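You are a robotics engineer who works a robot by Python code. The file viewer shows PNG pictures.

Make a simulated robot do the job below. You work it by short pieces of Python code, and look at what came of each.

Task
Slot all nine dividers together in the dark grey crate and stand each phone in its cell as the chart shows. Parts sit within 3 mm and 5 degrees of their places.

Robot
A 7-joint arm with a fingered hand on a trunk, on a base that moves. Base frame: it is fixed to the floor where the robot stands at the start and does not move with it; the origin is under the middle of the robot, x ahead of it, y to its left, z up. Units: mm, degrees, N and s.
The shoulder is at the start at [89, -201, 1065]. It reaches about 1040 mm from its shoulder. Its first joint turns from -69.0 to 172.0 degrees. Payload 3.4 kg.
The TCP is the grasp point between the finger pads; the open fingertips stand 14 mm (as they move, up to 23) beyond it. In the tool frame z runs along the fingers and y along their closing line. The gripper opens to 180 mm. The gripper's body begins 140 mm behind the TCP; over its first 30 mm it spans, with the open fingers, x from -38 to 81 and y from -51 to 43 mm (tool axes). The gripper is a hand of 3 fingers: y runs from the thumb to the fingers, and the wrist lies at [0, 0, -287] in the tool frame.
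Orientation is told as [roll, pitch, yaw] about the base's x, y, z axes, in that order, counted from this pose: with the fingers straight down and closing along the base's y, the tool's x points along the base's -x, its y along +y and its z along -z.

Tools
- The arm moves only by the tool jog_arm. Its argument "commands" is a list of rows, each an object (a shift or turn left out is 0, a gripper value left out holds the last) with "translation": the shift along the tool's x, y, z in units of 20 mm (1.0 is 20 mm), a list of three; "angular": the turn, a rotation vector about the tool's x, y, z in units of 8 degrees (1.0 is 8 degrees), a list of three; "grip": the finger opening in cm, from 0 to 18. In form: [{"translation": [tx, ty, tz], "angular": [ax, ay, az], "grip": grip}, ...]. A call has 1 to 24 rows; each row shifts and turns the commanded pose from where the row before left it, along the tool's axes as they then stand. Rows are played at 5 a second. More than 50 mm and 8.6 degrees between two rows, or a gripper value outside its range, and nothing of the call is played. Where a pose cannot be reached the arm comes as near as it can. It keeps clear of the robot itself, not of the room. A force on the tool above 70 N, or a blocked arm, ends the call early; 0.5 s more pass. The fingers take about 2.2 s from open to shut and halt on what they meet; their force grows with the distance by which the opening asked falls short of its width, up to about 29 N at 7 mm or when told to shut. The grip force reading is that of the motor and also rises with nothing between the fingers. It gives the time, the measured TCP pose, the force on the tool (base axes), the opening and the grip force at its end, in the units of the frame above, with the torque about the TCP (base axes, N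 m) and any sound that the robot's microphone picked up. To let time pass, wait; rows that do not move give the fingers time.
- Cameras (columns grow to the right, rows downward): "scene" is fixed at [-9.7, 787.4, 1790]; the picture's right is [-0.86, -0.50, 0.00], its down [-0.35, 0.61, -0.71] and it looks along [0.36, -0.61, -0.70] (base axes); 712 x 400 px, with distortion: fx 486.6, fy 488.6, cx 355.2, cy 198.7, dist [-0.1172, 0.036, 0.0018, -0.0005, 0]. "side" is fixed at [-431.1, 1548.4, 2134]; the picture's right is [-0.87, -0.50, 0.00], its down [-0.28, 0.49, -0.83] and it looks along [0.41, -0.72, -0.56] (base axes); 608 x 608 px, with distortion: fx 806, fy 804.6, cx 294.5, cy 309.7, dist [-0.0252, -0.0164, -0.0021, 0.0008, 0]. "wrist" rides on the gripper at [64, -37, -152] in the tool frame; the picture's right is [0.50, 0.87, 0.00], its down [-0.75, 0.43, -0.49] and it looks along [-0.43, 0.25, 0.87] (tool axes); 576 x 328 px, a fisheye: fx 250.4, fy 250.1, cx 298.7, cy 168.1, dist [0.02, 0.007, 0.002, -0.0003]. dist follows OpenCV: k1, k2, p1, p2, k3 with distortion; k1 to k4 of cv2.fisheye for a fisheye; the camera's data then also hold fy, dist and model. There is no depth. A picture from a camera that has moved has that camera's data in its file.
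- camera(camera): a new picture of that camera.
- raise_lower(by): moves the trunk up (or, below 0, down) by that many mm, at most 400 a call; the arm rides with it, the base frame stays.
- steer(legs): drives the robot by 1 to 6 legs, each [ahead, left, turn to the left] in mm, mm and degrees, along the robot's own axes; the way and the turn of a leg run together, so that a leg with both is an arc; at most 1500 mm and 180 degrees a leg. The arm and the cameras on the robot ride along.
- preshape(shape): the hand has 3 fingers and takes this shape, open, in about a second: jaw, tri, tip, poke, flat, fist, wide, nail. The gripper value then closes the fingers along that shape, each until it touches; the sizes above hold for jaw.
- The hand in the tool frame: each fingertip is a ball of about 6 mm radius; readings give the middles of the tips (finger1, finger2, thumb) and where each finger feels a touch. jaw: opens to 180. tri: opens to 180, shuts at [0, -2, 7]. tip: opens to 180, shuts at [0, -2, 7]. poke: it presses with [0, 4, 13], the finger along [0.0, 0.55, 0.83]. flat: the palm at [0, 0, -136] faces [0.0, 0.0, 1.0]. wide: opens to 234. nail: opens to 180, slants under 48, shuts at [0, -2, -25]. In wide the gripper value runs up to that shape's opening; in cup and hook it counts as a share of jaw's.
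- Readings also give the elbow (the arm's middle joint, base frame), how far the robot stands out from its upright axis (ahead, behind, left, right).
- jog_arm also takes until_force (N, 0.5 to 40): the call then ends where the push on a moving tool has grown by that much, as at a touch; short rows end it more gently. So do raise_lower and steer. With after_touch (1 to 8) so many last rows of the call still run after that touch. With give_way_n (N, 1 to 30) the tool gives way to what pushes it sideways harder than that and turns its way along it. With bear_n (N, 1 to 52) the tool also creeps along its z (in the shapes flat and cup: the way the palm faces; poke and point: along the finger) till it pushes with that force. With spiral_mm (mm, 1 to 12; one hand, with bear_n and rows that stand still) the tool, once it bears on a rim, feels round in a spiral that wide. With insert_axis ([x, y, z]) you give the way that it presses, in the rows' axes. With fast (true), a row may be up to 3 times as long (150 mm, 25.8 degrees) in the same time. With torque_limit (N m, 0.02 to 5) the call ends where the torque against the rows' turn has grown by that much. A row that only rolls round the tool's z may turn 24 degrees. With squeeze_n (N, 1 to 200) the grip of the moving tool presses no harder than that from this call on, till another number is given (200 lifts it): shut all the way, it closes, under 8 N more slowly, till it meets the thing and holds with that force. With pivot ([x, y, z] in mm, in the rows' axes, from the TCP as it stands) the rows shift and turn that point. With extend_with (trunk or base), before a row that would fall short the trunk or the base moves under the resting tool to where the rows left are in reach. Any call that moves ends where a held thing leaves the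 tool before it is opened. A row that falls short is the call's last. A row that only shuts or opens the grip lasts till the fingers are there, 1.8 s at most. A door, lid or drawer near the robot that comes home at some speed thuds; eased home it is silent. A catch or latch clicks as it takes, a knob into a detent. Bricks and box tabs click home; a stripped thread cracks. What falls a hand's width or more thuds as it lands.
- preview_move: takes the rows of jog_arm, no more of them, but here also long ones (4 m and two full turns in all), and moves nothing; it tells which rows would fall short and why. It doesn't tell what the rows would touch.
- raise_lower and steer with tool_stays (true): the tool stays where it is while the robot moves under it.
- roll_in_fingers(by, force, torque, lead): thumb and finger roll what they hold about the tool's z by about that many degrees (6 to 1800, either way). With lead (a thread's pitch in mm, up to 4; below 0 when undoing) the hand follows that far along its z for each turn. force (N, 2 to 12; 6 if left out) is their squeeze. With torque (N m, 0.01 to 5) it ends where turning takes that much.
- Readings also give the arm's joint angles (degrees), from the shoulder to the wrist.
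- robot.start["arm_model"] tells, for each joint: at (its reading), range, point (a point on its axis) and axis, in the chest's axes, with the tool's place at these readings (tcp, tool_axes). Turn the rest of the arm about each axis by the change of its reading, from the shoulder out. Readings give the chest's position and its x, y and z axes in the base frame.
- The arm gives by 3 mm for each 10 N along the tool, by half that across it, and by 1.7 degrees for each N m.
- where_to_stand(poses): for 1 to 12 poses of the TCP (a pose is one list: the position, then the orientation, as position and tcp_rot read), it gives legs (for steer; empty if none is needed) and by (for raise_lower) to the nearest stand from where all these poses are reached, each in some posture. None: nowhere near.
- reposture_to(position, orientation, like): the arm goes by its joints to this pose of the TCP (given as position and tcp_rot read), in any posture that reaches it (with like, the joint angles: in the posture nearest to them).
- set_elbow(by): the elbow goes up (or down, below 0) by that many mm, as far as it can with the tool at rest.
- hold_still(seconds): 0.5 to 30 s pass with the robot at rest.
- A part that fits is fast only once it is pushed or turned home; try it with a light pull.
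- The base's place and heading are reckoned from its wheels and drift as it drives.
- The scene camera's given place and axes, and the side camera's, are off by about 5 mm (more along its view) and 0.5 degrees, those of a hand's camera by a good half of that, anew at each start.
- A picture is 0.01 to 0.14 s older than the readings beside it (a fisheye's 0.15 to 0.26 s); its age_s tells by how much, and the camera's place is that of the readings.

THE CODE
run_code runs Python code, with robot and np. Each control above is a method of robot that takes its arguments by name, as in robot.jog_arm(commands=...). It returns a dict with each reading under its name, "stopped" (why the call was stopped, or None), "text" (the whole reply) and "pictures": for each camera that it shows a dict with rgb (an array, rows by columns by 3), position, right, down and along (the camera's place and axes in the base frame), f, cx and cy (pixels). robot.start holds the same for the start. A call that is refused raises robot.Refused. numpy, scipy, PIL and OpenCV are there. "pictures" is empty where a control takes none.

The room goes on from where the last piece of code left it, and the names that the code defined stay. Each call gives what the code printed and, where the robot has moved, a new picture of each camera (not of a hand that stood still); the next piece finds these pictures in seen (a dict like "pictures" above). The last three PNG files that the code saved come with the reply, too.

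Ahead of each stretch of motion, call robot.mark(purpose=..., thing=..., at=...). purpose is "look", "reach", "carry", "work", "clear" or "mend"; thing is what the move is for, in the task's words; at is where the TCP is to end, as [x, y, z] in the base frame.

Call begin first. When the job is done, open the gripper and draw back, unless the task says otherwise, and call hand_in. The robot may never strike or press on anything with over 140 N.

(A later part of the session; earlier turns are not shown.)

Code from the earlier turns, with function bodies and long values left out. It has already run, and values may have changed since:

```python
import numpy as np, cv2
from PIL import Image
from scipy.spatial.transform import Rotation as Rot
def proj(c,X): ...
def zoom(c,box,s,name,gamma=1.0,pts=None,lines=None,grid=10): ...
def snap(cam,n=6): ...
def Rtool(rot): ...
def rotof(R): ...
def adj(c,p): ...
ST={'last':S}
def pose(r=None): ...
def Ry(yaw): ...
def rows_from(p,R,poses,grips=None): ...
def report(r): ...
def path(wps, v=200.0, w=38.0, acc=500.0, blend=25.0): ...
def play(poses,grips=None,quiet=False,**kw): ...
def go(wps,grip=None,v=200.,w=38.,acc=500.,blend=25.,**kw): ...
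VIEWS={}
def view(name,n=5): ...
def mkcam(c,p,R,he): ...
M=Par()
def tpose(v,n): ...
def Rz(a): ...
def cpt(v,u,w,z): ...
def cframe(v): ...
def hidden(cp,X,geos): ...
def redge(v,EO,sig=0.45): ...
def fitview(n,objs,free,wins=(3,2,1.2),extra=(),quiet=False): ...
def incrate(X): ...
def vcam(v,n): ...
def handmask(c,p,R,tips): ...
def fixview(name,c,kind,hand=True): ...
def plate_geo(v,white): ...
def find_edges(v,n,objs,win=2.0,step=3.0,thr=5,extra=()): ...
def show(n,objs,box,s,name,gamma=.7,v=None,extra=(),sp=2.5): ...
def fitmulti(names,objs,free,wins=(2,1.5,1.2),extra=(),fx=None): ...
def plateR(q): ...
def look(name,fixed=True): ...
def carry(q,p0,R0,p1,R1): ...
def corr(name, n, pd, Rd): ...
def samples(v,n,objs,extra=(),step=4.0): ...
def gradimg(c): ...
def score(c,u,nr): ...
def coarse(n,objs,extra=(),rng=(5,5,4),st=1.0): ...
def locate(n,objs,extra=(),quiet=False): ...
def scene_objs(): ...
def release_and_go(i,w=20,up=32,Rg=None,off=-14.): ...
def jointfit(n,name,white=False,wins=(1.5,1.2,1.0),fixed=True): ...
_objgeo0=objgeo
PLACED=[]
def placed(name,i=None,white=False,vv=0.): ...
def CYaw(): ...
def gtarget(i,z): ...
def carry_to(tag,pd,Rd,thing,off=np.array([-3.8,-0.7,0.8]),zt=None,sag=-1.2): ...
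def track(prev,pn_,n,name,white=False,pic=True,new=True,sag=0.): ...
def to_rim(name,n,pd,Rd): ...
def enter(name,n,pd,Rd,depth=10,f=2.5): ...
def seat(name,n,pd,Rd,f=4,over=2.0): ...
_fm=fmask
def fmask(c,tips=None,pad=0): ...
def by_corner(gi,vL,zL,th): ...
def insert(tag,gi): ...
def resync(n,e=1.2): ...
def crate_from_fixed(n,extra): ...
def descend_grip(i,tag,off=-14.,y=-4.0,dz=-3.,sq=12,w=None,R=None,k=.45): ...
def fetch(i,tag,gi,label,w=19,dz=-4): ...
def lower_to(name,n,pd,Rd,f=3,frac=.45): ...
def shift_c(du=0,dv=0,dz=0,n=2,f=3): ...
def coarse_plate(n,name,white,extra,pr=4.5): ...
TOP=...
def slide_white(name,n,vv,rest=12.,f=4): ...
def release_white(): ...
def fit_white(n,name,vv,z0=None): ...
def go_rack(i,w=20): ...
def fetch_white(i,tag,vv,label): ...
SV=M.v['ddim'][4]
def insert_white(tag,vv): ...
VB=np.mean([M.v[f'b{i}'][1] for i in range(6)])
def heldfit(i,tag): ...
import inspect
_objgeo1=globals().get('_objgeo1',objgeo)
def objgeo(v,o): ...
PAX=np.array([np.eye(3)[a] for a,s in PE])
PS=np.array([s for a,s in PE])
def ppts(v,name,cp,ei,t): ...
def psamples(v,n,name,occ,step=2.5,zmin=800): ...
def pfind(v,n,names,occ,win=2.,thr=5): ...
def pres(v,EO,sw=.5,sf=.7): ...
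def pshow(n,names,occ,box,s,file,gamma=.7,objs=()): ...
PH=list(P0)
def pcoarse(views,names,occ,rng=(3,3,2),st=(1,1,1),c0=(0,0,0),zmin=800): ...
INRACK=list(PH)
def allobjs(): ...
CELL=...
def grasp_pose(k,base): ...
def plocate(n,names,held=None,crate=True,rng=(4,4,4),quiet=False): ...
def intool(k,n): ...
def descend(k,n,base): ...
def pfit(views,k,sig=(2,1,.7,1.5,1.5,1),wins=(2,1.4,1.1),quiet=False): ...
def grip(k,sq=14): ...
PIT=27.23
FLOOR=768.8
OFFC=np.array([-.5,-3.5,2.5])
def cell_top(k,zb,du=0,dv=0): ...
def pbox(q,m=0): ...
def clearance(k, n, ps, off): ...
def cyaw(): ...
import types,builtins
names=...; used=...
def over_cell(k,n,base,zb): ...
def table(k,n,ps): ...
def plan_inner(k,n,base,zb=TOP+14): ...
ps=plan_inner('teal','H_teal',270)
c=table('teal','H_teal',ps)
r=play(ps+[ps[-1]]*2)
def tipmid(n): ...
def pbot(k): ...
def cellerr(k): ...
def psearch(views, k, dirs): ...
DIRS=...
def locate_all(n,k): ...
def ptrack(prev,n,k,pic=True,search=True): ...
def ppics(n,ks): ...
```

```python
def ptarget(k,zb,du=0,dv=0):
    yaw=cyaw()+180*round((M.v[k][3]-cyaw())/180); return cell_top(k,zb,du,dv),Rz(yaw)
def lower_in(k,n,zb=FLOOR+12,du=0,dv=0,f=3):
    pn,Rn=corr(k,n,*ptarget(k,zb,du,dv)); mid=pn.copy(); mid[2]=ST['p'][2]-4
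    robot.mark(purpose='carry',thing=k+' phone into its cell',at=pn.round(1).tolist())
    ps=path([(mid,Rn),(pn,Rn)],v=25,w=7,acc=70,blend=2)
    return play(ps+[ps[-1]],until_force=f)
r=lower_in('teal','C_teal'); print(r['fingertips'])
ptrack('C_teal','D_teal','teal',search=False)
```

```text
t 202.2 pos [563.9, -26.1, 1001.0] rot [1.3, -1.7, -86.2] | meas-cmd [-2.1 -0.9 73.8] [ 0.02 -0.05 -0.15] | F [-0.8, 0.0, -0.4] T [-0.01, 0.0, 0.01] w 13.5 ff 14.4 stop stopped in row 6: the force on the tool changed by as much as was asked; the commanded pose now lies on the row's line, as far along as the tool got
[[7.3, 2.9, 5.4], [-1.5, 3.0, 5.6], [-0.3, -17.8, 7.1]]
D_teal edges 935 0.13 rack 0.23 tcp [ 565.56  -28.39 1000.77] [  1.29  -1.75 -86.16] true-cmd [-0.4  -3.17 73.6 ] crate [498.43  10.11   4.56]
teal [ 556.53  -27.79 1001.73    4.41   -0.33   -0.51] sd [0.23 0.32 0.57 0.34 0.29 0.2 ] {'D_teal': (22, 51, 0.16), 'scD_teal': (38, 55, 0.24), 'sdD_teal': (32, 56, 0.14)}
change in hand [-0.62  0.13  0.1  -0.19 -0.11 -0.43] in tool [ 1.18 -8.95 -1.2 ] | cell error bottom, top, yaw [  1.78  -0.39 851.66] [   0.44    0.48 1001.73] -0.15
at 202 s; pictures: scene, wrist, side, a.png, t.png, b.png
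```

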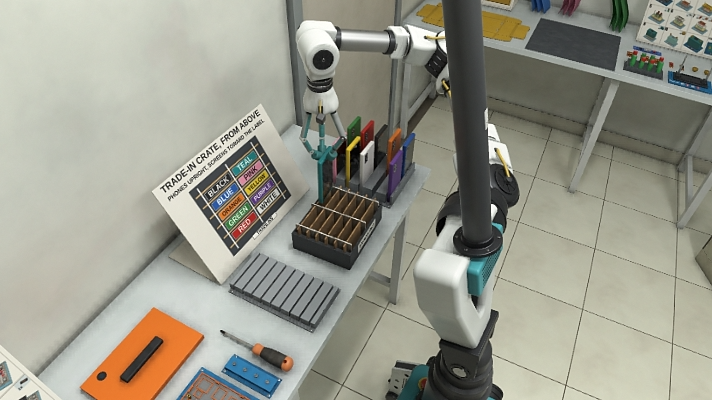

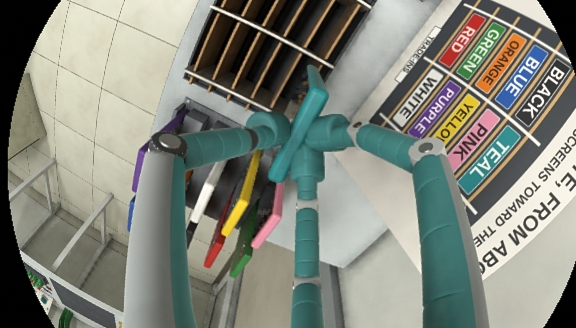

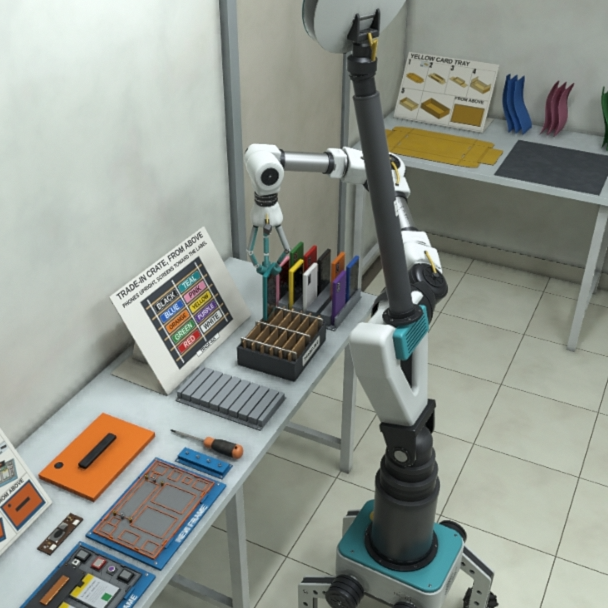

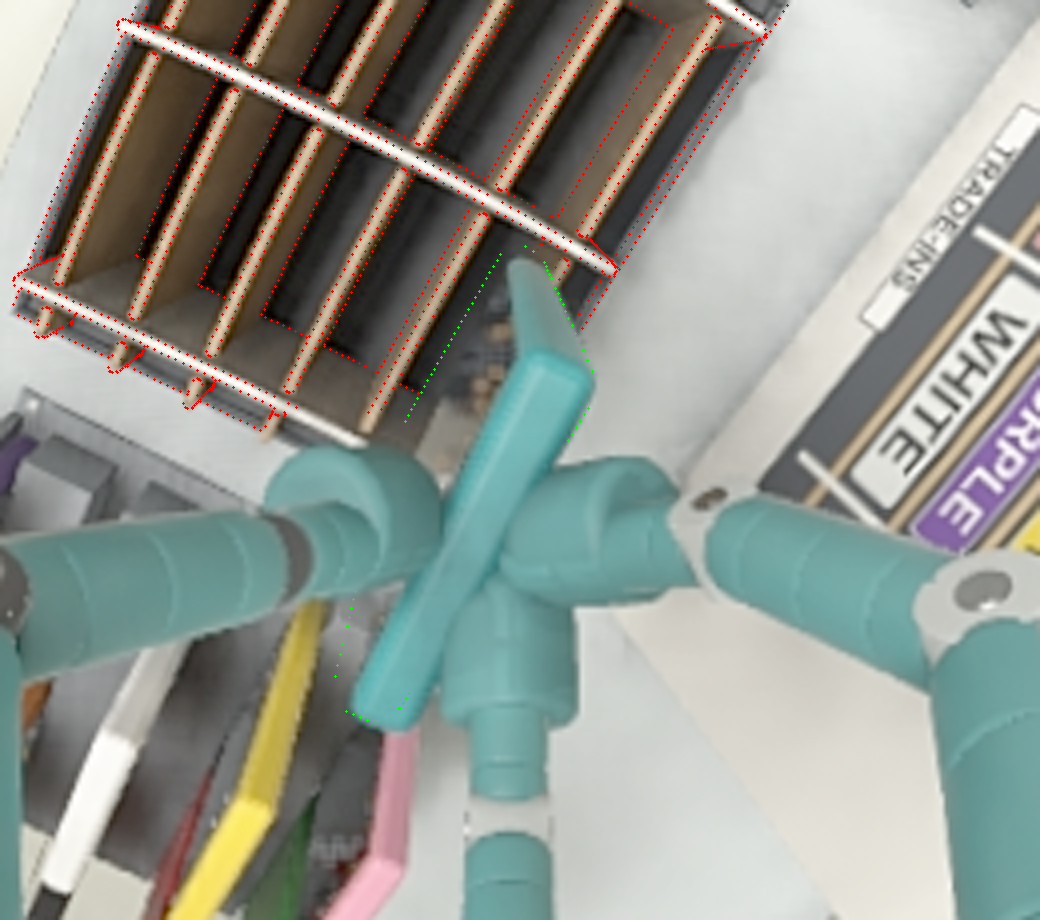

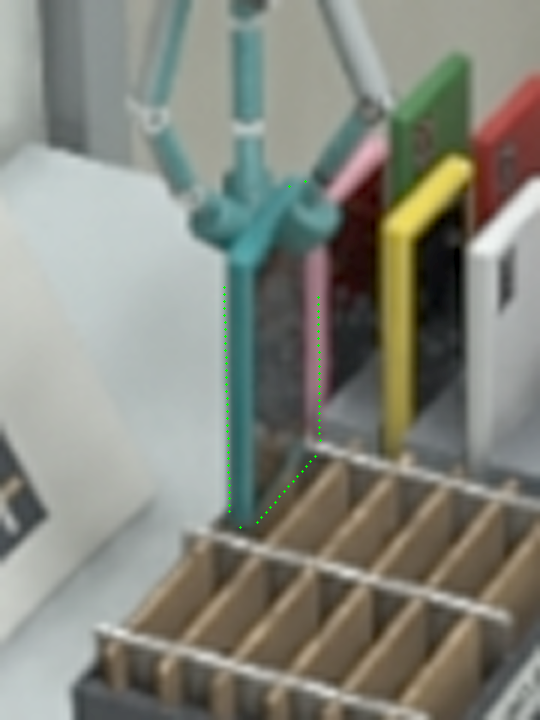

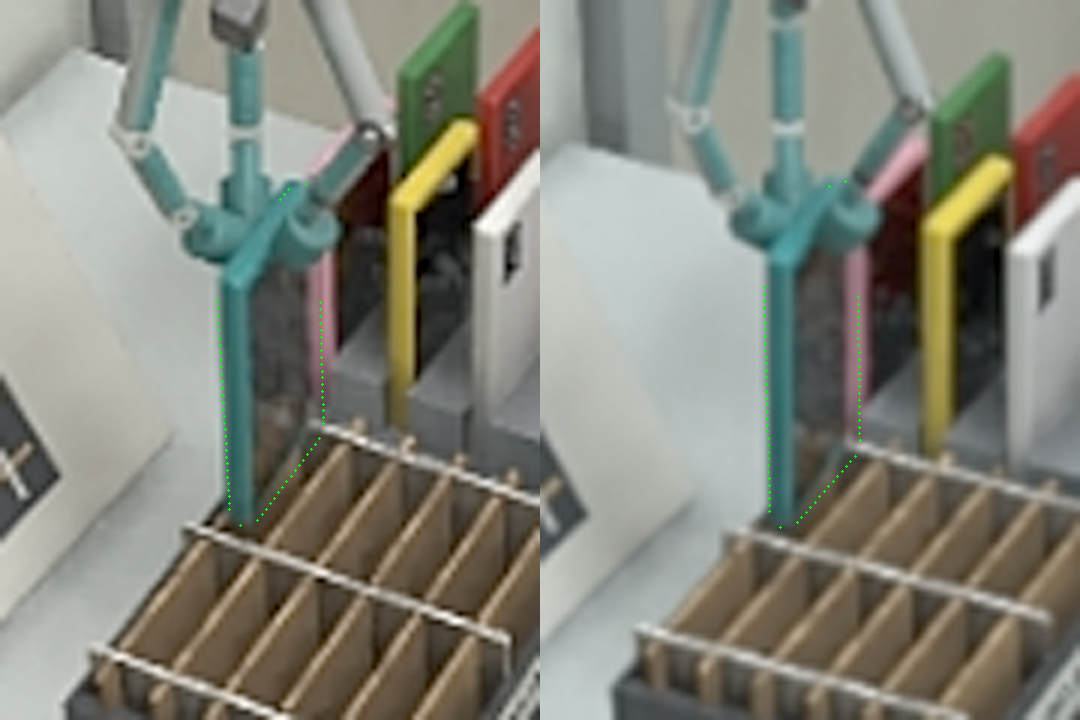

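```python
def raw(n,box,s,file,g=.6): zoom(VIEWS[n],box,s,file,g)
raw('D_teal',(250,40,350,195),8,'a.png',.5)
u=proj(vcam(M.v,'scD_teal'),M.v['teal'][:3]-[0,0,80])[0].astype(int); raw('scD_teal',(u[0]-25,u[1]-42,u[0]+30,u[1]+42),13,'b.png',.6)
u=proj(vcam(M.v,'sdD_teal'),M.v['teal'][:3]-[0,0,80])[0].astype(int); raw('sdD_teal',(u[0]-25,u[1]-42,u[0]+30,u[1]+42),13,'c.png',.6)
print(ST['last']['text'])
```

```text
time_s: 202.2
position: [563.9, -26.1, 1001.0]
tcp_rot: [1.3, -1.7, -86.2]
contact_force: [-0.8, 0.0, -0.4]
wrist_torque: [-0.01, 0.0, 0.01]
width: 13.5
finger_force: 14.4
shape: jaw
fingertips: [[7.3, 2.9, 5.4], [-1.5, 3.0, 5.6], [-0.3, -17.8, 7.1]]
touch: [[4.3, 1.0, 6.5], [-0.4, -0.1, 7.9], [0.5, -13.5, 6.9]]
joint angles: [136.4, 49.7, -99.8, 99.3, -69.0, 102.3, -134.0]
elbow: [358.2, -303.8, 1207.9]
joints allow a turn about the tool's z of: [320.0, -40.0]
trunk travel left (down, up): [-175.0, 368.0]
robot x, y, heading: [37.7, 171.0, -0.0]
stands out: [623.0, 277.0, 267.0, 557.0]
chest position: [111.8, 166.3, 1067.8]
chest axes: [[0.9721, 0.0044, -0.2347], [-0.0034, 1.0, 0.0045], [0.2347, -0.0036, 0.9721]]
stopped in row 6: the force on the tool changed by as much as was asked; the commanded pose now lies on the row's line, as far along as the tool got
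at 202 s; pictures: a.png, b.png, c.png
```

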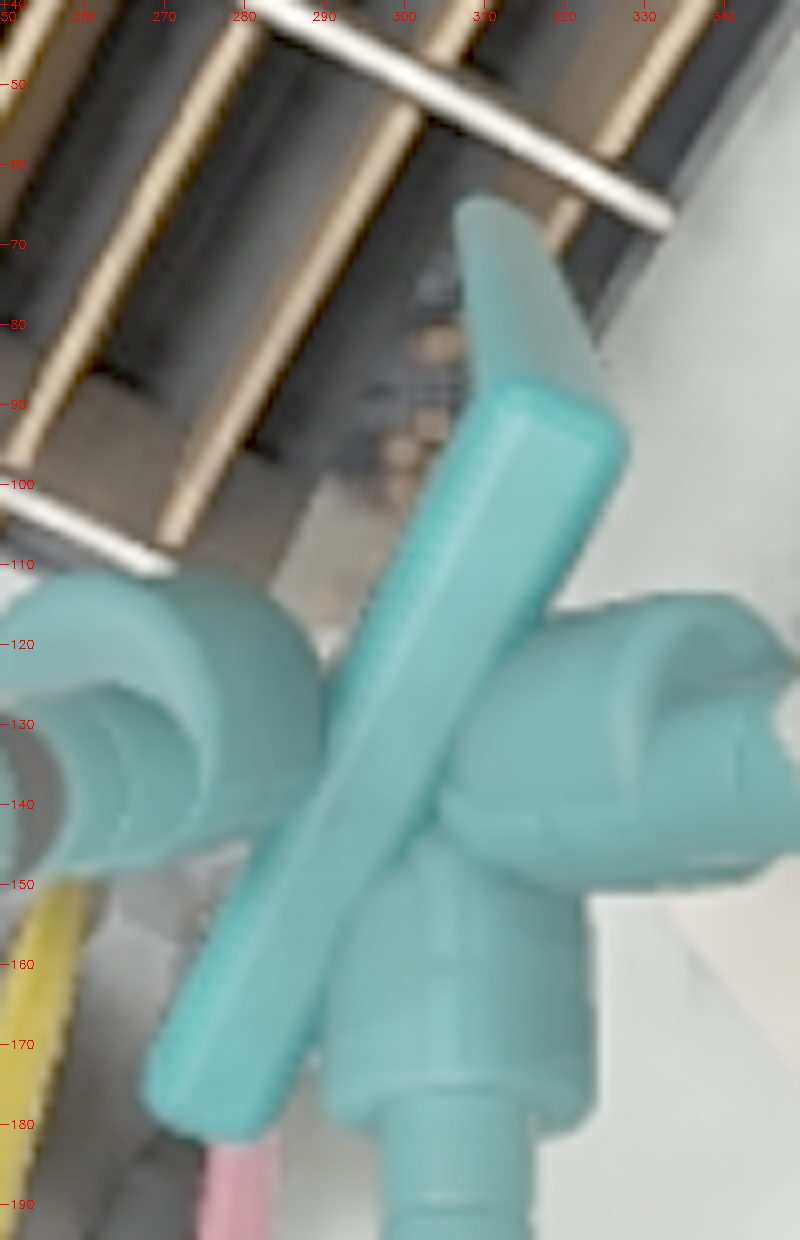

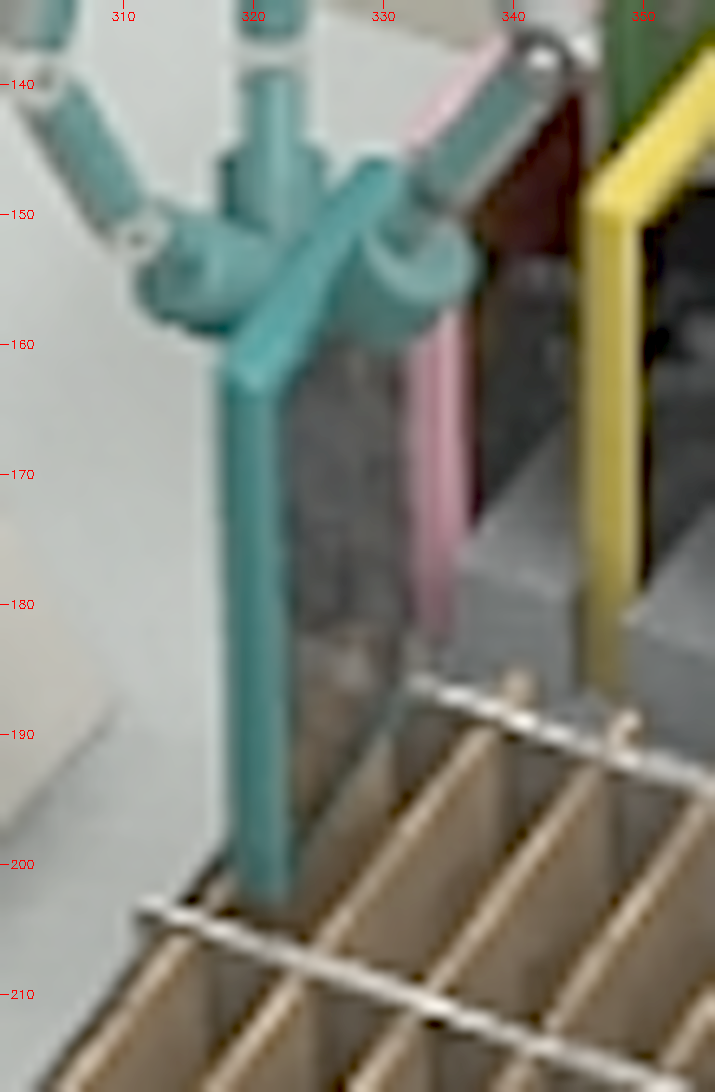

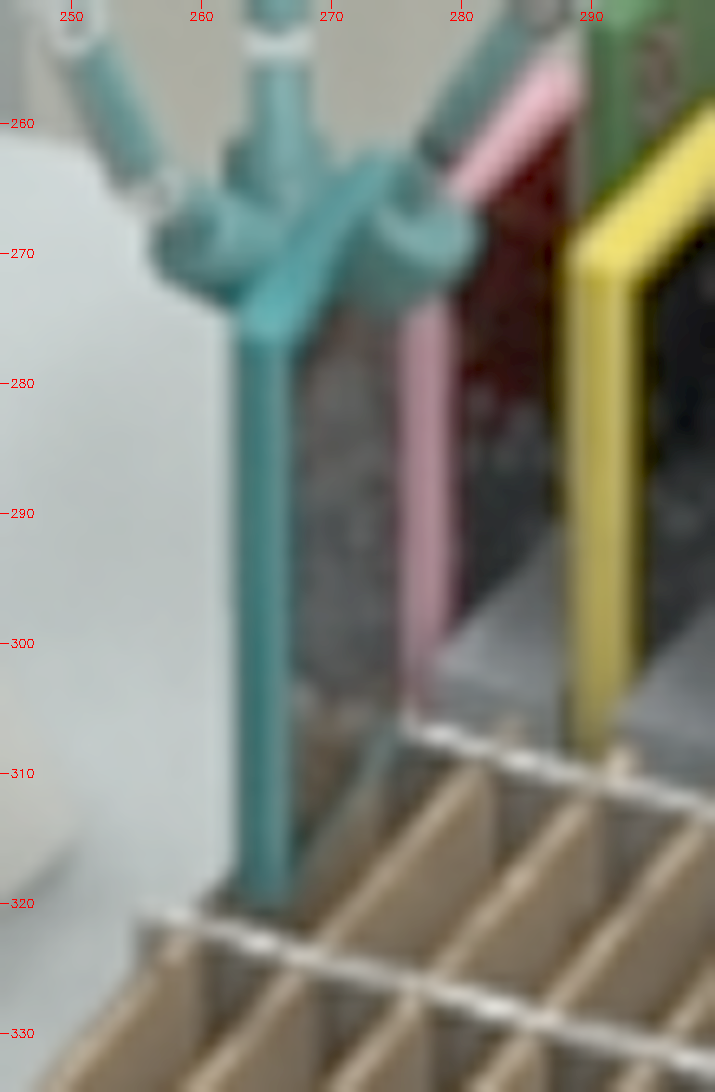

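```python
def fmask2(c,capr=11.5):
    cam=mkcam(c,np.zeros(3),np.eye(3),M.v['he']); m=np.zeros(c['rgb'].shape[:2],np.uint8); z=np.array([0,0,1.])
    for t,an in zip(c['tips'],np.radians([30,150,-90])):
        e=np.array([np.cos(an),np.sin(an),0]); r=t[:2]@e[:2]; lat=np.r_[t[:2],0]-r*e; f=(r-17.5)/78.5
        kn=np.array([63.6+f*19.5,-66.5-f*11]); dip=np.array([40+f*56,-21-f*5]); cap=np.array([r+11-f*5,2-f*2])
        ch=[((33,-150),kn,8.5),(kn,dip,8.3),(dip,cap,7.5),(cap+[3*(1-f),-4],cap+[-1*(1-f),2],capr)]
        for a,b,rad in ch:
            for s in np.linspace(0,1,25):
                q=np.array(a)*(1-s)+np.array(b)*s; X=e*q[0]+z*q[1]+lat*(q[1]+150)/157+[-1.05,2.05,0]; d=np.linalg.norm(X-cam['position'])
                u=proj(cam,X)[0]; cv2.circle(m,(int(round(u[0])),int(round(u[1]))),int(rad/d*255+1),1,-1)
    yy,xx=np.mgrid[:m.shape[0],:m.shape[1]]; m[np.hypot(xx-298.7,yy-168.1)>283]=1
    return m
def maskpic(n,box=(220,50,380,210),s=5):
    c=VIEWS[n]; x0,y0,x1,y1=box; o=cv2.resize(c['rgb'][y0:y1,x0:x1],None,fx=s,fy=s,interpolation=cv2.INTER_CUBIC); mm=cv2.resize(fmask2(c)[y0:y1,x0:x1],None,fx=s,fy=s,interpolation=cv2.INTER_NEAREST)
    cv2.drawContours(o,cv2.findContours(mm,cv2.RETR_LIST,cv2.CHAIN_APPROX_NONE)[0],-1,(255,0,0),1); return o
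Image.fromarray(np.hstack([maskpic('D_teal'),maskpic('G_teal')])).save('a.png')
```

```text
at 202 s; pictures: a.png
```

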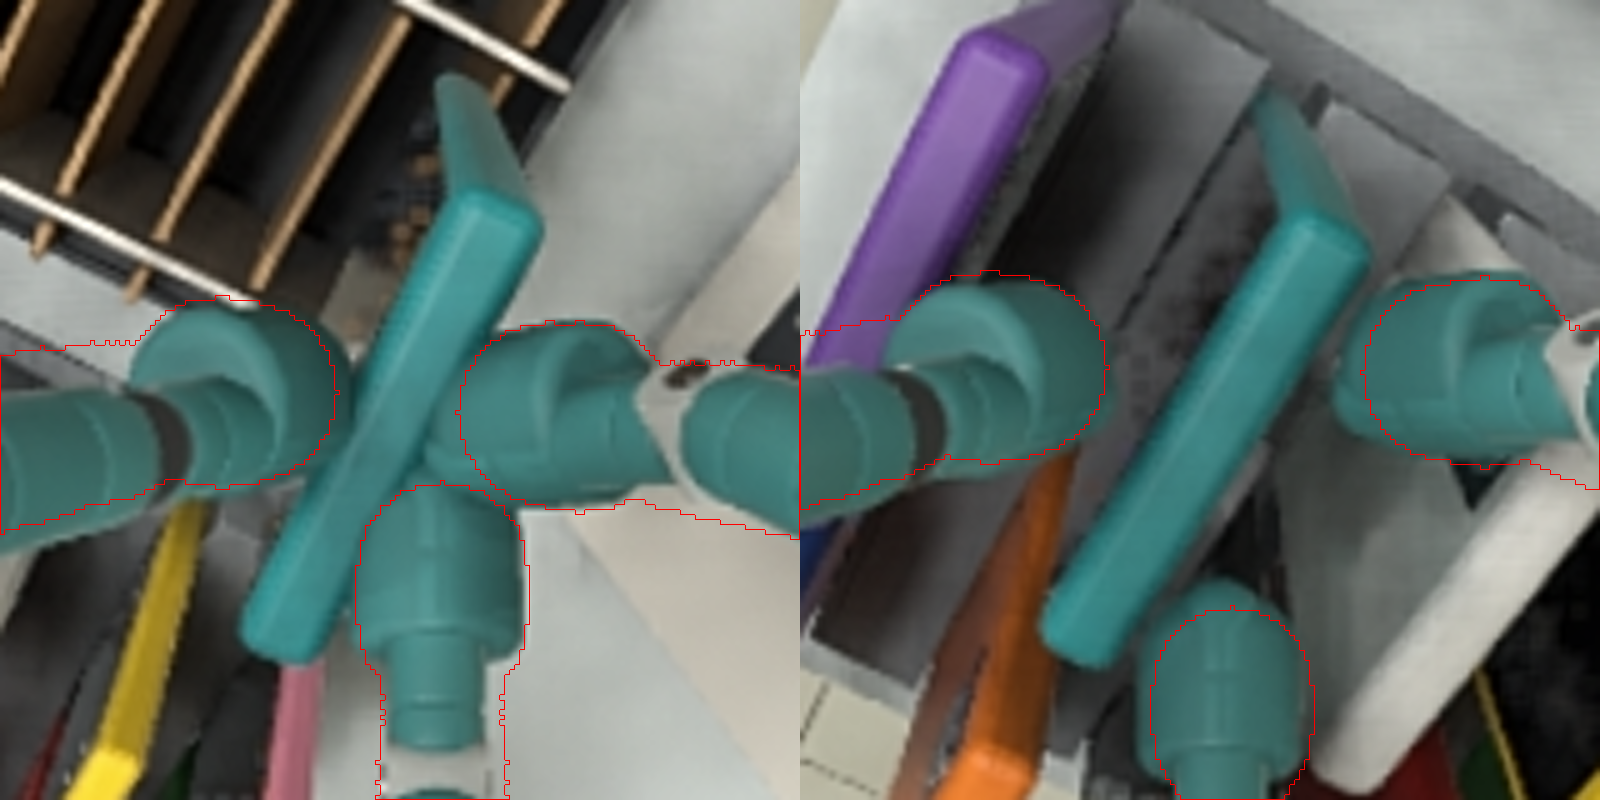

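```python
def fmask2(c,capr=11.8):
    cam=mkcam(c,np.zeros(3),np.eye(3),M.v['he']); m=np.zeros(c['rgb'].shape[:2],np.uint8); z=np.array([0,0,1.])
    for t,an in zip(c['tips'],np.radians([30,150,-90])):
        e=np.array([np.cos(an),np.sin(an),0]); r=t[:2]@e[:2]; lat=np.r_[t[:2],0]-r*e; f=(r-17.5)/78.5
        kn=np.array([63.6+f*19.5,-66.5-f*11]); dip=np.array([40+f*56,-21-f*5]); cap=np.array([r+11-f*5,2-f*2])
        ch=[((33,-150),kn,9),(kn,dip,9),(dip,cap,8.5),(cap+[3*(1-f),-4],cap+[-2*(1-f),2.5],capr),(cap,(r+3,6),7)]
        for a,b,rad in ch:
            for s in np.linspace(0,1,25):
                q=np.array(a)*(1-s)+np.array(b)*s; X=e*q[0]+z*q[1]+lat*(q[1]+150)/157+[-.5,1,0]; d=np.linalg.norm(X-cam['position'])
                u=proj(cam,X)[0]; cv2.circle(m,(int(round(u[0])),int(round(u[1]))),int(rad/d*255+1.3),1,-1)
    yy,xx=np.mgrid[:m.shape[0],:m.shape[1]]; m[np.hypot(xx-298.7,yy-168.1)>283]=1
    return m
fmask=fmask2
for n_ in['A_teal','G_teal','H_teal','C_teal','D_teal']: VIEWS[n_]['mask']=fmask2(VIEWS[n_])
TURN=['purple','white','orange','red','green']; M.add('scr',[3.,3.,.1],[2,2,.5])
def ppts(v,name,cp,ei,t):
    q=v[name]; T,W,Hh,r=v['pdim']; R=plateR(q); h=np.array([T/2-r,W/2-r,Hh/2-r]); c0=q[:3]-R[:,2]*Hh/2; ee=ei%12
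    X=(PS[ee]+PAX[ee]*t[:,None])*h; c=(cp-c0)@R; d=X-c
    n=np.cross(PAX[ee],d); n/=np.linalg.norm(n,axis=1)[:,None]; n*=np.sign((n*PS[ee]).sum(1))[:,None]
    ok=((n*PS[ee])>=-0.02).all(1); Y=X+r*n; I=ei>=12
    if I.any():
        sx=1 if name in TURN else -1; b=v['scr']
        Y[I]=(PS[ee[I]]+PAX[ee[I]]*t[I,None])*[T/2+b[2],W/2-b[0],Hh/2-b[1]]
        ok[I]=(PS[ee[I],0]==sx)&((-d[I]*PS[ee[I]]/np.linalg.norm(d[I],axis=1)[:,None]+(PS[ee[I]]==0))>0.06).all(1)
    return Y@R.T+c0,PAX[ee]@R.T,ok
def psamples(v,n,name,occ,step=2.5,zmin=800):
    c=VIEWS[n]; cam=vcam(v,n); cp=cam['position']
    if 'mask' not in c: c['mask']=fmask(c)
    hh,ww=c['mask'].shape; ei=[];ts=[]; N=24
    A=proj(cam,ppts(v,name,cp,np.arange(N),-np.ones(N))[0]); B=proj(cam,ppts(v,name,cp,np.arange(N),np.ones(N))[0])
    for k in range(N):
        m=int(np.clip(np.linalg.norm(A[k]-B[k])/step,1,60)); ei+=[k]*m; ts+=list(((np.arange(m)+.5)/m*2-1)*.97)
    ei=np.array(ei);ts=np.array(ts); X,T,ok=ppts(v,name,cp,ei,ts); ei,ts,X,T=ei[ok],ts[ok],X[ok],T[ok]; u=proj(cam,X)
    geos=[objgeo(v,o) for o in occ if o!=('ph',name)]
    ok=(u[:,0]>6)&(u[:,0]<ww-7)&(u[:,1]>6)&(u[:,1]<hh-7)&((X[:,2]>zmin)|(name not in INRACK))&~hidden(cp,X,geos)
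    if 'fixed' not in c: ok&=np.hypot(u[:,0]-298.7,u[:,1]-168)<278
    ok[ok]&=c['mask'][u[ok,1].astype(int),u[ok,0].astype(int)]==0
    ei,ts,X,T,u=ei[ok],ts[ok],X[ok],T[ok],u[ok]
    if not len(X): return ei,ts,X,u,u,cam
    tg=proj(cam,X+T*.5)-u; tg/=np.linalg.norm(tg,axis=1)[:,None]
    return ei,ts,X,u,np.stack([-tg[:,1],tg[:,0]],1),cam
# screen inset from the rack views (teal put back in the rack for this)
qnow=M.v['teal'].copy(); M.v['teal']=np.array([480.84,-204.28,919.98,2.62,.11,-.32]); INRACK.append('teal')
for w_ in(2,1.2,1):
    EO=sum([pfind(M.v,n_,PH,allobjs(),win=w_) for n_ in['w0','w1','c3a','c3c','c6d','A_teal','G_teal']],[]); M.solve(lambda v:pres(v,EO),['scr','pdim'],nfev=6)
print(M.v['scr'].round(2),M.sd['scr'].round(2),M.v['pdim'].round(2))
rr=pres(M.v,EO,1,1); ii=np.concatenate([e['ei'] for e in EO])>=12; print(ii.sum(),np.median(np.abs(rr[ii])),np.median(np.abs(rr[~ii])))
pshow('G_teal',PH,allobjs(),(180,20,450,290),4,'c.png')
M.v['teal']=qnow; INRACK.remove('teal')
def psearch(views,k,rx=4,ryaw=9,rt=3):
    def run(vs,grp,sel=None):
        S=[]
        for n in vs:
            ei,ts,X,u,nr,cam=psamples(M.v,n,k,allobjs(),step=2 if 'fixed' not in VIEWS[n] else 1.5)
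            if not len(ei): continue
            m=np.ones(len(ei),bool) if sel is None else X[:,2]>M.v[k][2]-sel
            if m.any(): S.append((VIEWS[n],(X[m]-M.v[k][:3])@plateR(M.v[k]),nr[m],cam))
        q0=M.v[k].copy(); best=[]
        for dq in grp:
            q=q0+dq; R=plateR(q); best.append((sum(score(c,proj(cam,L@R.T+q[:3]),nr)*len(L) for c,L,nr,cam in S),tuple(dq)))
        M.v[k]=q0+np.array(max(best)[1])
    run(views[:1],[np.array([a,b,0,c,0,0]) for a in np.arange(-rx,rx+.1,.66) for b in np.arange(-2,2.1,1) for c in np.arange(-ryaw,ryaw+.1,1)],sel=12)
    run(views,[np.array([0,0,0,0,a,b]) for a in np.arange(-rt,rt+.1,.5) for b in np.arange(-rt,rt+.1,.33)])
vs=['D_teal','scD_teal','sdD_teal']; psearch(vs,'teal'); print(M.v['teal'].round(2)); pfit(vs,'teal',sig=(2,1.5,1,2,1.5,1.5),wins=(1.6,1.2,1.0)); print(intool('teal','D_teal'),*cellerr('teal')); ppics('D_teal',['teal'])
import shutil; shutil.copy('c.png','c2.png'); Image.open('c.png').save('c.png')
```

```text
[3.93 2.43 0.26] [0.07 0.07 0.04] [ 12.66  73.97 149.95   3.48]
659 0.22128207305340925 0.1407651378106652
[ 558.47  -27.79 1001.73    8.41   -1.33   -1.86]
teal [ 558.07  -27.38 1002.65    8.28   -1.56   -1.97] sd [0.13 0.28 0.46 0.12 0.19 0.07] {'D_teal': (80, 97, 0.16), 'scD_teal': (75, 81, 0.15), 'sdD_teal': (79, 82, 0.28)}
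[ 1.45 -7.37 -2.09] [  7.42  -2.99 852.84] [   2.01    0.76 1002.65] 3.72
at 202 s; pictures: b.png, c2.png, c.png
```

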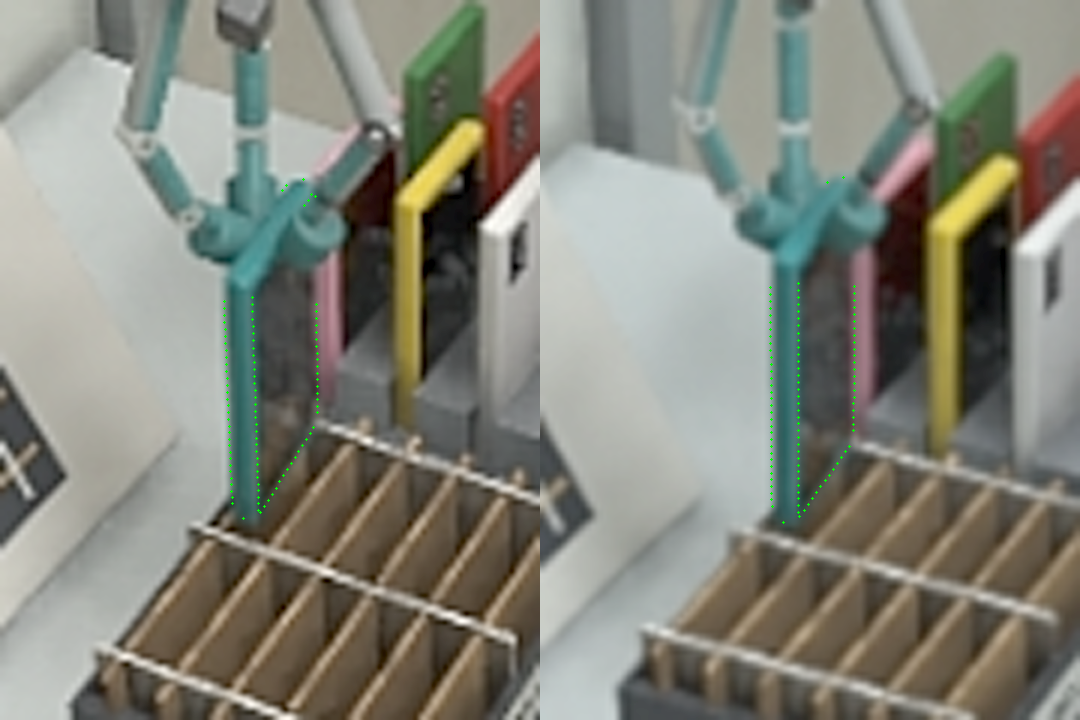

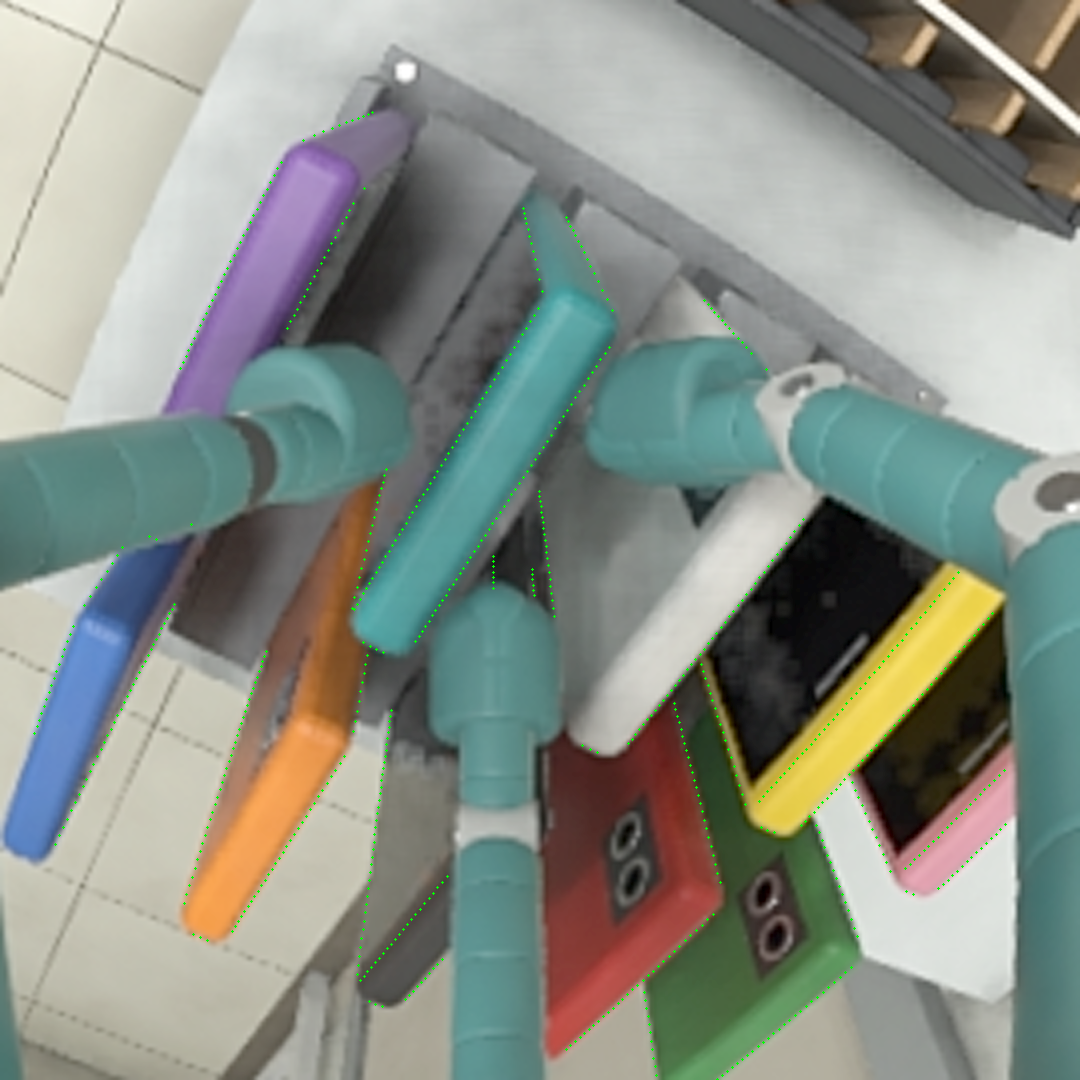

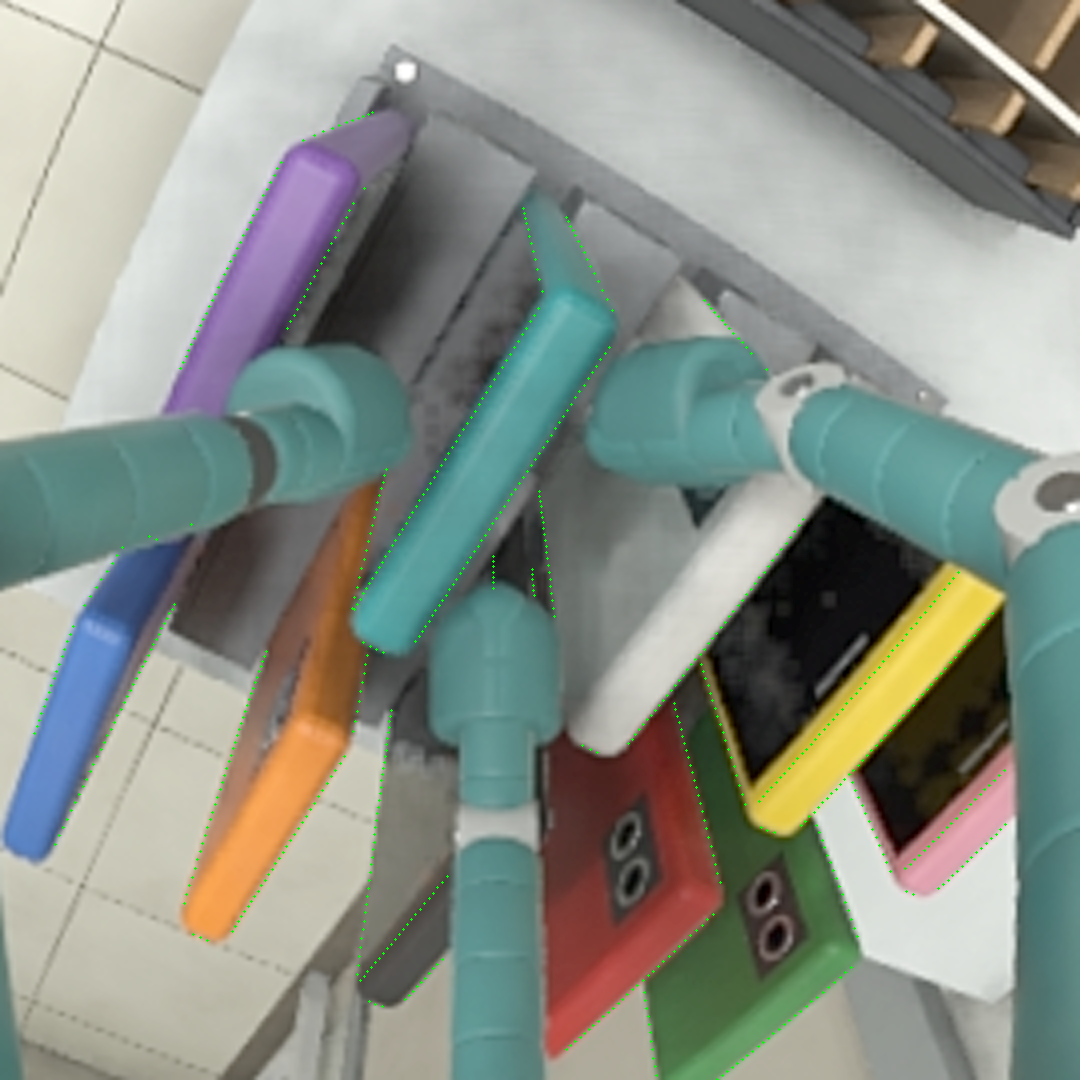

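```python
qD=M.v['teal'].copy()
vsC=['C_teal','scC_teal','sdC_teal']; vsD=['D_teal','scD_teal','sdD_teal']
def fitH(vs):
    M.pr['pdim']=(M.v['pdim'].copy(),np.array([.02,.02,3,.02]))
    for w_ in(1.5,1.2,1.0):
        EO=sum([pfind(M.v,n,['teal'],allobjs(),win=w_*(.7 if 'fixed' in VIEWS[n] else 1)) for n in vs],[]); M.solve(lambda v:pres(v,EO,.5,.8),['teal','pdim'],nfev=8)
    print('pdim',M.v['pdim'].round(2),M.sd['pdim'].round(2),M.v['teal'].round(2),intool('teal',vs[0]),*cellerr('teal'))
M.v['teal']=carry(qD,*tpose(M.v,'D_teal'),*tpose(M.v,'C_teal')); print(M.v['teal'].round(2)); psearch(vsC,'teal'); pfit(vsC,'teal',sig=(2,1.5,1,2,1.5,1.5),wins=(1.6,1.2,1.0)); fitH(vsC)
pshow('C_teal',['teal'],allobjs(),(250,40,350,195),7,'a.png',.5)
M.v['teal']=qD.copy(); M.pr['teal']=(qD.copy(),np.array([2,1.5,1,2,1.5,1.5])); fitH(vsD)
pshow('D_teal',['teal'],allobjs(),(250,40,350,195),7,'b.png',.5)
Image.fromarray(np.hstack([np.array(Image.open(f)) for f in('a.png','b.png')])).save('a.png')
```

```text
[ 553.28  -27.81 1013.93    8.27    0.47   -0.78]
teal [ 552.81  -28.21 1014.67    6.46    3.03    1.31] sd [0.12 0.26 0.47 0.14 0.21 0.06] {'C_teal': (84, 107, 0.37), 'scC_teal': (65, 84, 0.19), 'sdC_teal': (67, 85, 0.15)}
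pdim [ 12.66  73.97 148.71   3.48] [0.02 0.02 1.09 0.02] [ 552.84  -28.17 1014.59    6.33    2.99    1.39] [ 1.12 -7.83 -2.75] [ -7.12   8.03 866.13] [  -3.27    0.39 1014.59] 1.77
pdim [ 12.66  73.97 147.1    3.48] [0.02 0.02 1.31 0.02] [ 558.04  -27.34 1002.76    8.29   -1.49   -1.91] [ 1.49 -7.38 -2.21] [  7.12  -2.69 855.79] [   1.99    0.81 1002.76] 3.73
at 202 s; pictures: b.png, a.png
```

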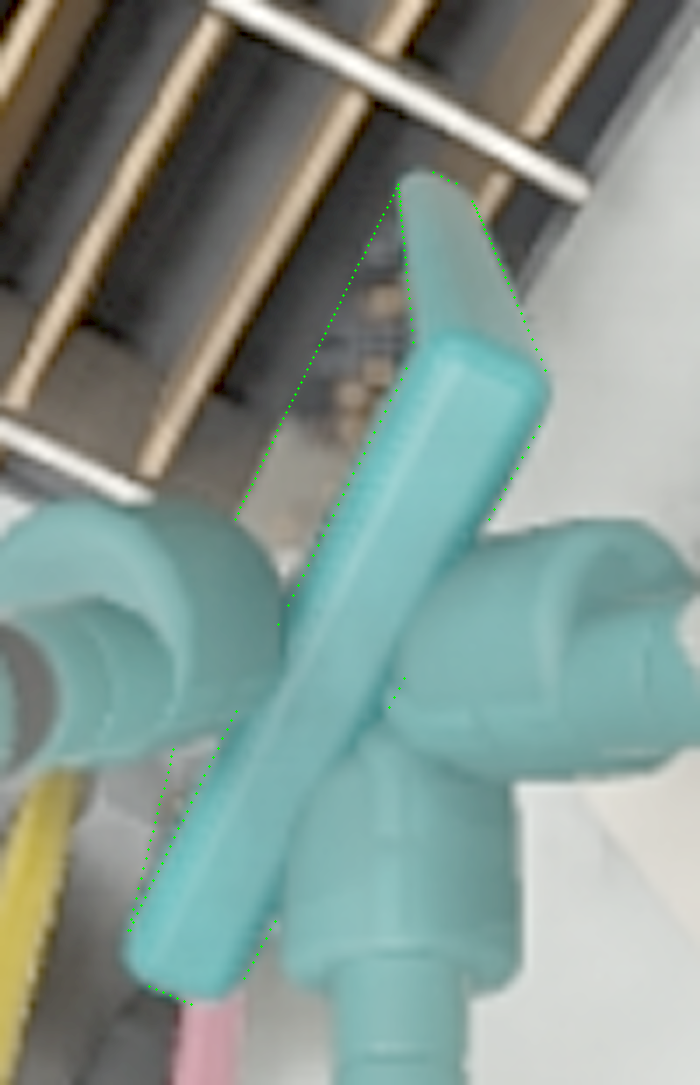

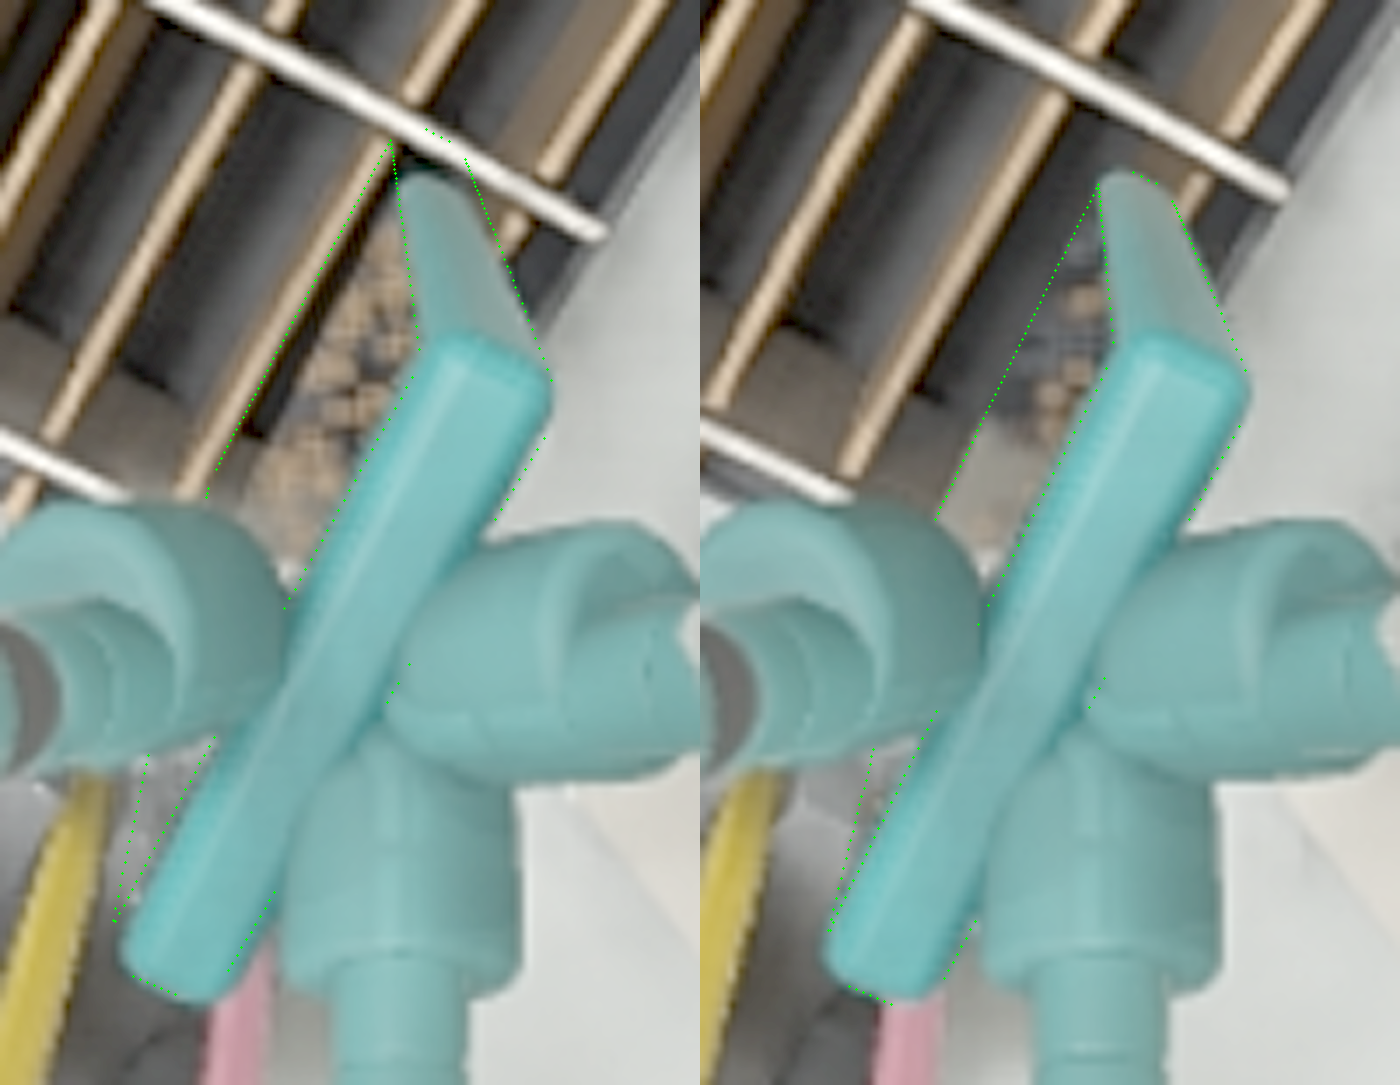

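```python
M.v['pdim'][2]=150; M.pr['pdim']=(M.v['pdim'].copy(),np.array([.02,.02,1,.02])); M.v['teal']=np.array([558.05,-27.36,1002.4,8.28,-1.5,-1.93])
resync('D_teal',2.8)
def mend_lower(k,n,zb=FLOOR+12):
    pn,Rn=corr(k,n,*ptarget(k,zb)); mid=pn.copy(); mid[2]=ST['p'][2]+3
    robot.mark(purpose='mend',thing=k+' phone into its cell',at=pn.round(1).tolist())
    Rm=Rot.from_matrix([ST['R'],Rn]).mean([.85,.15]).as_matrix()
    ps=path([(ST['p']+[0,0,3],Rm),(mid,Rn),(pn,Rn)],v=25,w=8,acc=70,blend=1.5); print(len(ps),pn,rotof(Rn))
    return play(ps+[ps[-1]],until_force=3.5)
r=mend_lower('teal','D_teal'); print(r['fingertips'])
def psearch(views,k,rx=3,ryaw=8):
    n=views[0]; ei,ts,X,u,nr,cam=psamples(M.v,n,k,allobjs(),step=2); m=X[:,2]>M.v[k][2]-10
    L=(X[m]-M.v[k][:3])@plateR(M.v[k]); nr=nr[m]; c=VIEWS[n]; q0=M.v[k].copy(); best=[]
    for dq in [np.array([a,b,0,c_,0,0]) for a in np.arange(-rx,rx+.1,.6) for b in np.arange(-2,2.1,1) for c_ in np.arange(-ryaw,ryaw+.1,1)]:
        q=q0+dq; best.append((score(c,proj(cam,L@plateR(q).T+q[:3]),nr),tuple(dq)))
    M.v[k]=q0+np.array(max(best)[1]); print('top search',np.round(max(best)[1],1))
def ptrack(prev,n,k,pic=True,search=True,new=True):
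    if new: look(n); QH[n]=M.v[k].copy()
    q=QH[n]; pp,Rp=tpose(M.v,prev); M.v[k]=carry(q,pp,Rp,*tpose(M.v,n))
    locate_all(n,k); p,R=tpose(M.v,n); M.v[k]=carry(q,pp,Rp,p,R); M.v[k][:3]+=R@(tipmid(n)-tipmid(prev))*.8; q1=M.v[k].copy()
    vs=[n,'sc'+n,'sd'+n]
    if search: psearch(vs,k)
    pfit(vs,k,sig=(1.5,1.5,.7,2,.7,.7),wins=(1.5,1.2,1.0))
    print('change in hand',(M.v[k]-q1).round(2),'in tool',intool(k,n),'| cell error bottom, top, yaw',*cellerr(k))
    if pic: ppics(n,[k])
def ppics(n,ks):
    pshow(n,ks,allobjs(),(215,20,385,200),6,'a.png',.55,objs=[('crate',)]+PLACED); ims=[]
    for f,hw,s_ in(('sc',32,8),('sd',32,8)):
        u=proj(vcam(M.v,f+n),M.v[ks[0]][:3]-[0,0,80])[0].astype(int); pshow(f+n,ks,allobjs(),(u[0]-hw,u[1]-48,u[0]+hw,u[1]+48),s_,'/tmp/t.bmp'); ims.append(np.array(Image.open('/tmp/t.bmp')))
    Image.fromarray(np.hstack(ims)).save('b.png')
QH={}
ptrack('D_teal','E_teal','teal',search=False)
```

```text
20 [563.89234574 -26.60219501 926.07183594] [ -0.78783182  -0.36840305 -89.73711675]
t 206.6 pos [560.9, -28.8, 930.5] rot [-0.7, -0.4, -89.7] | meas-cmd [-3.  -2.2  4.4] [-0.03 -0.09  0.04] | F [-0.8, -0.3, -1.8] T [0.0, -0.01, 0.0] w 13.9 ff 14.3 stop None
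[[7.3, 2.9, 5.4], [-1.5, 3.0, 5.6], [-0.3, -17.8, 7.1]]
E_teal edges 1004 0.15 rack 0.26 tcp [562.57 -31.44 930.62] [ -0.76  -0.28 -89.65] true-cmd [-1.32 -4.84  4.54] crate [498.42  10.09   4.56]
teal [555.1  -29.54 932.66   5.15  -0.51   0.8 ] sd [0.1  0.25 0.43 0.13 0.19 0.08] {'E_teal': (78, 85, 0.19), 'scE_teal': (29, 33, 0.13), 'sdE_teal': (32, 38, 0.28)}
change in hand [-0.1   0.45  0.11  0.4  -0.63  0.8 ] in tool [ 1.93 -7.49 -1.96] | cell error bottom, top, yaw [ -3.2   -2.5  782.68] [ -1.11  -1.14 932.66] 0.59
at 207 s; pictures: scene, wrist, side, a.png, b.png
```

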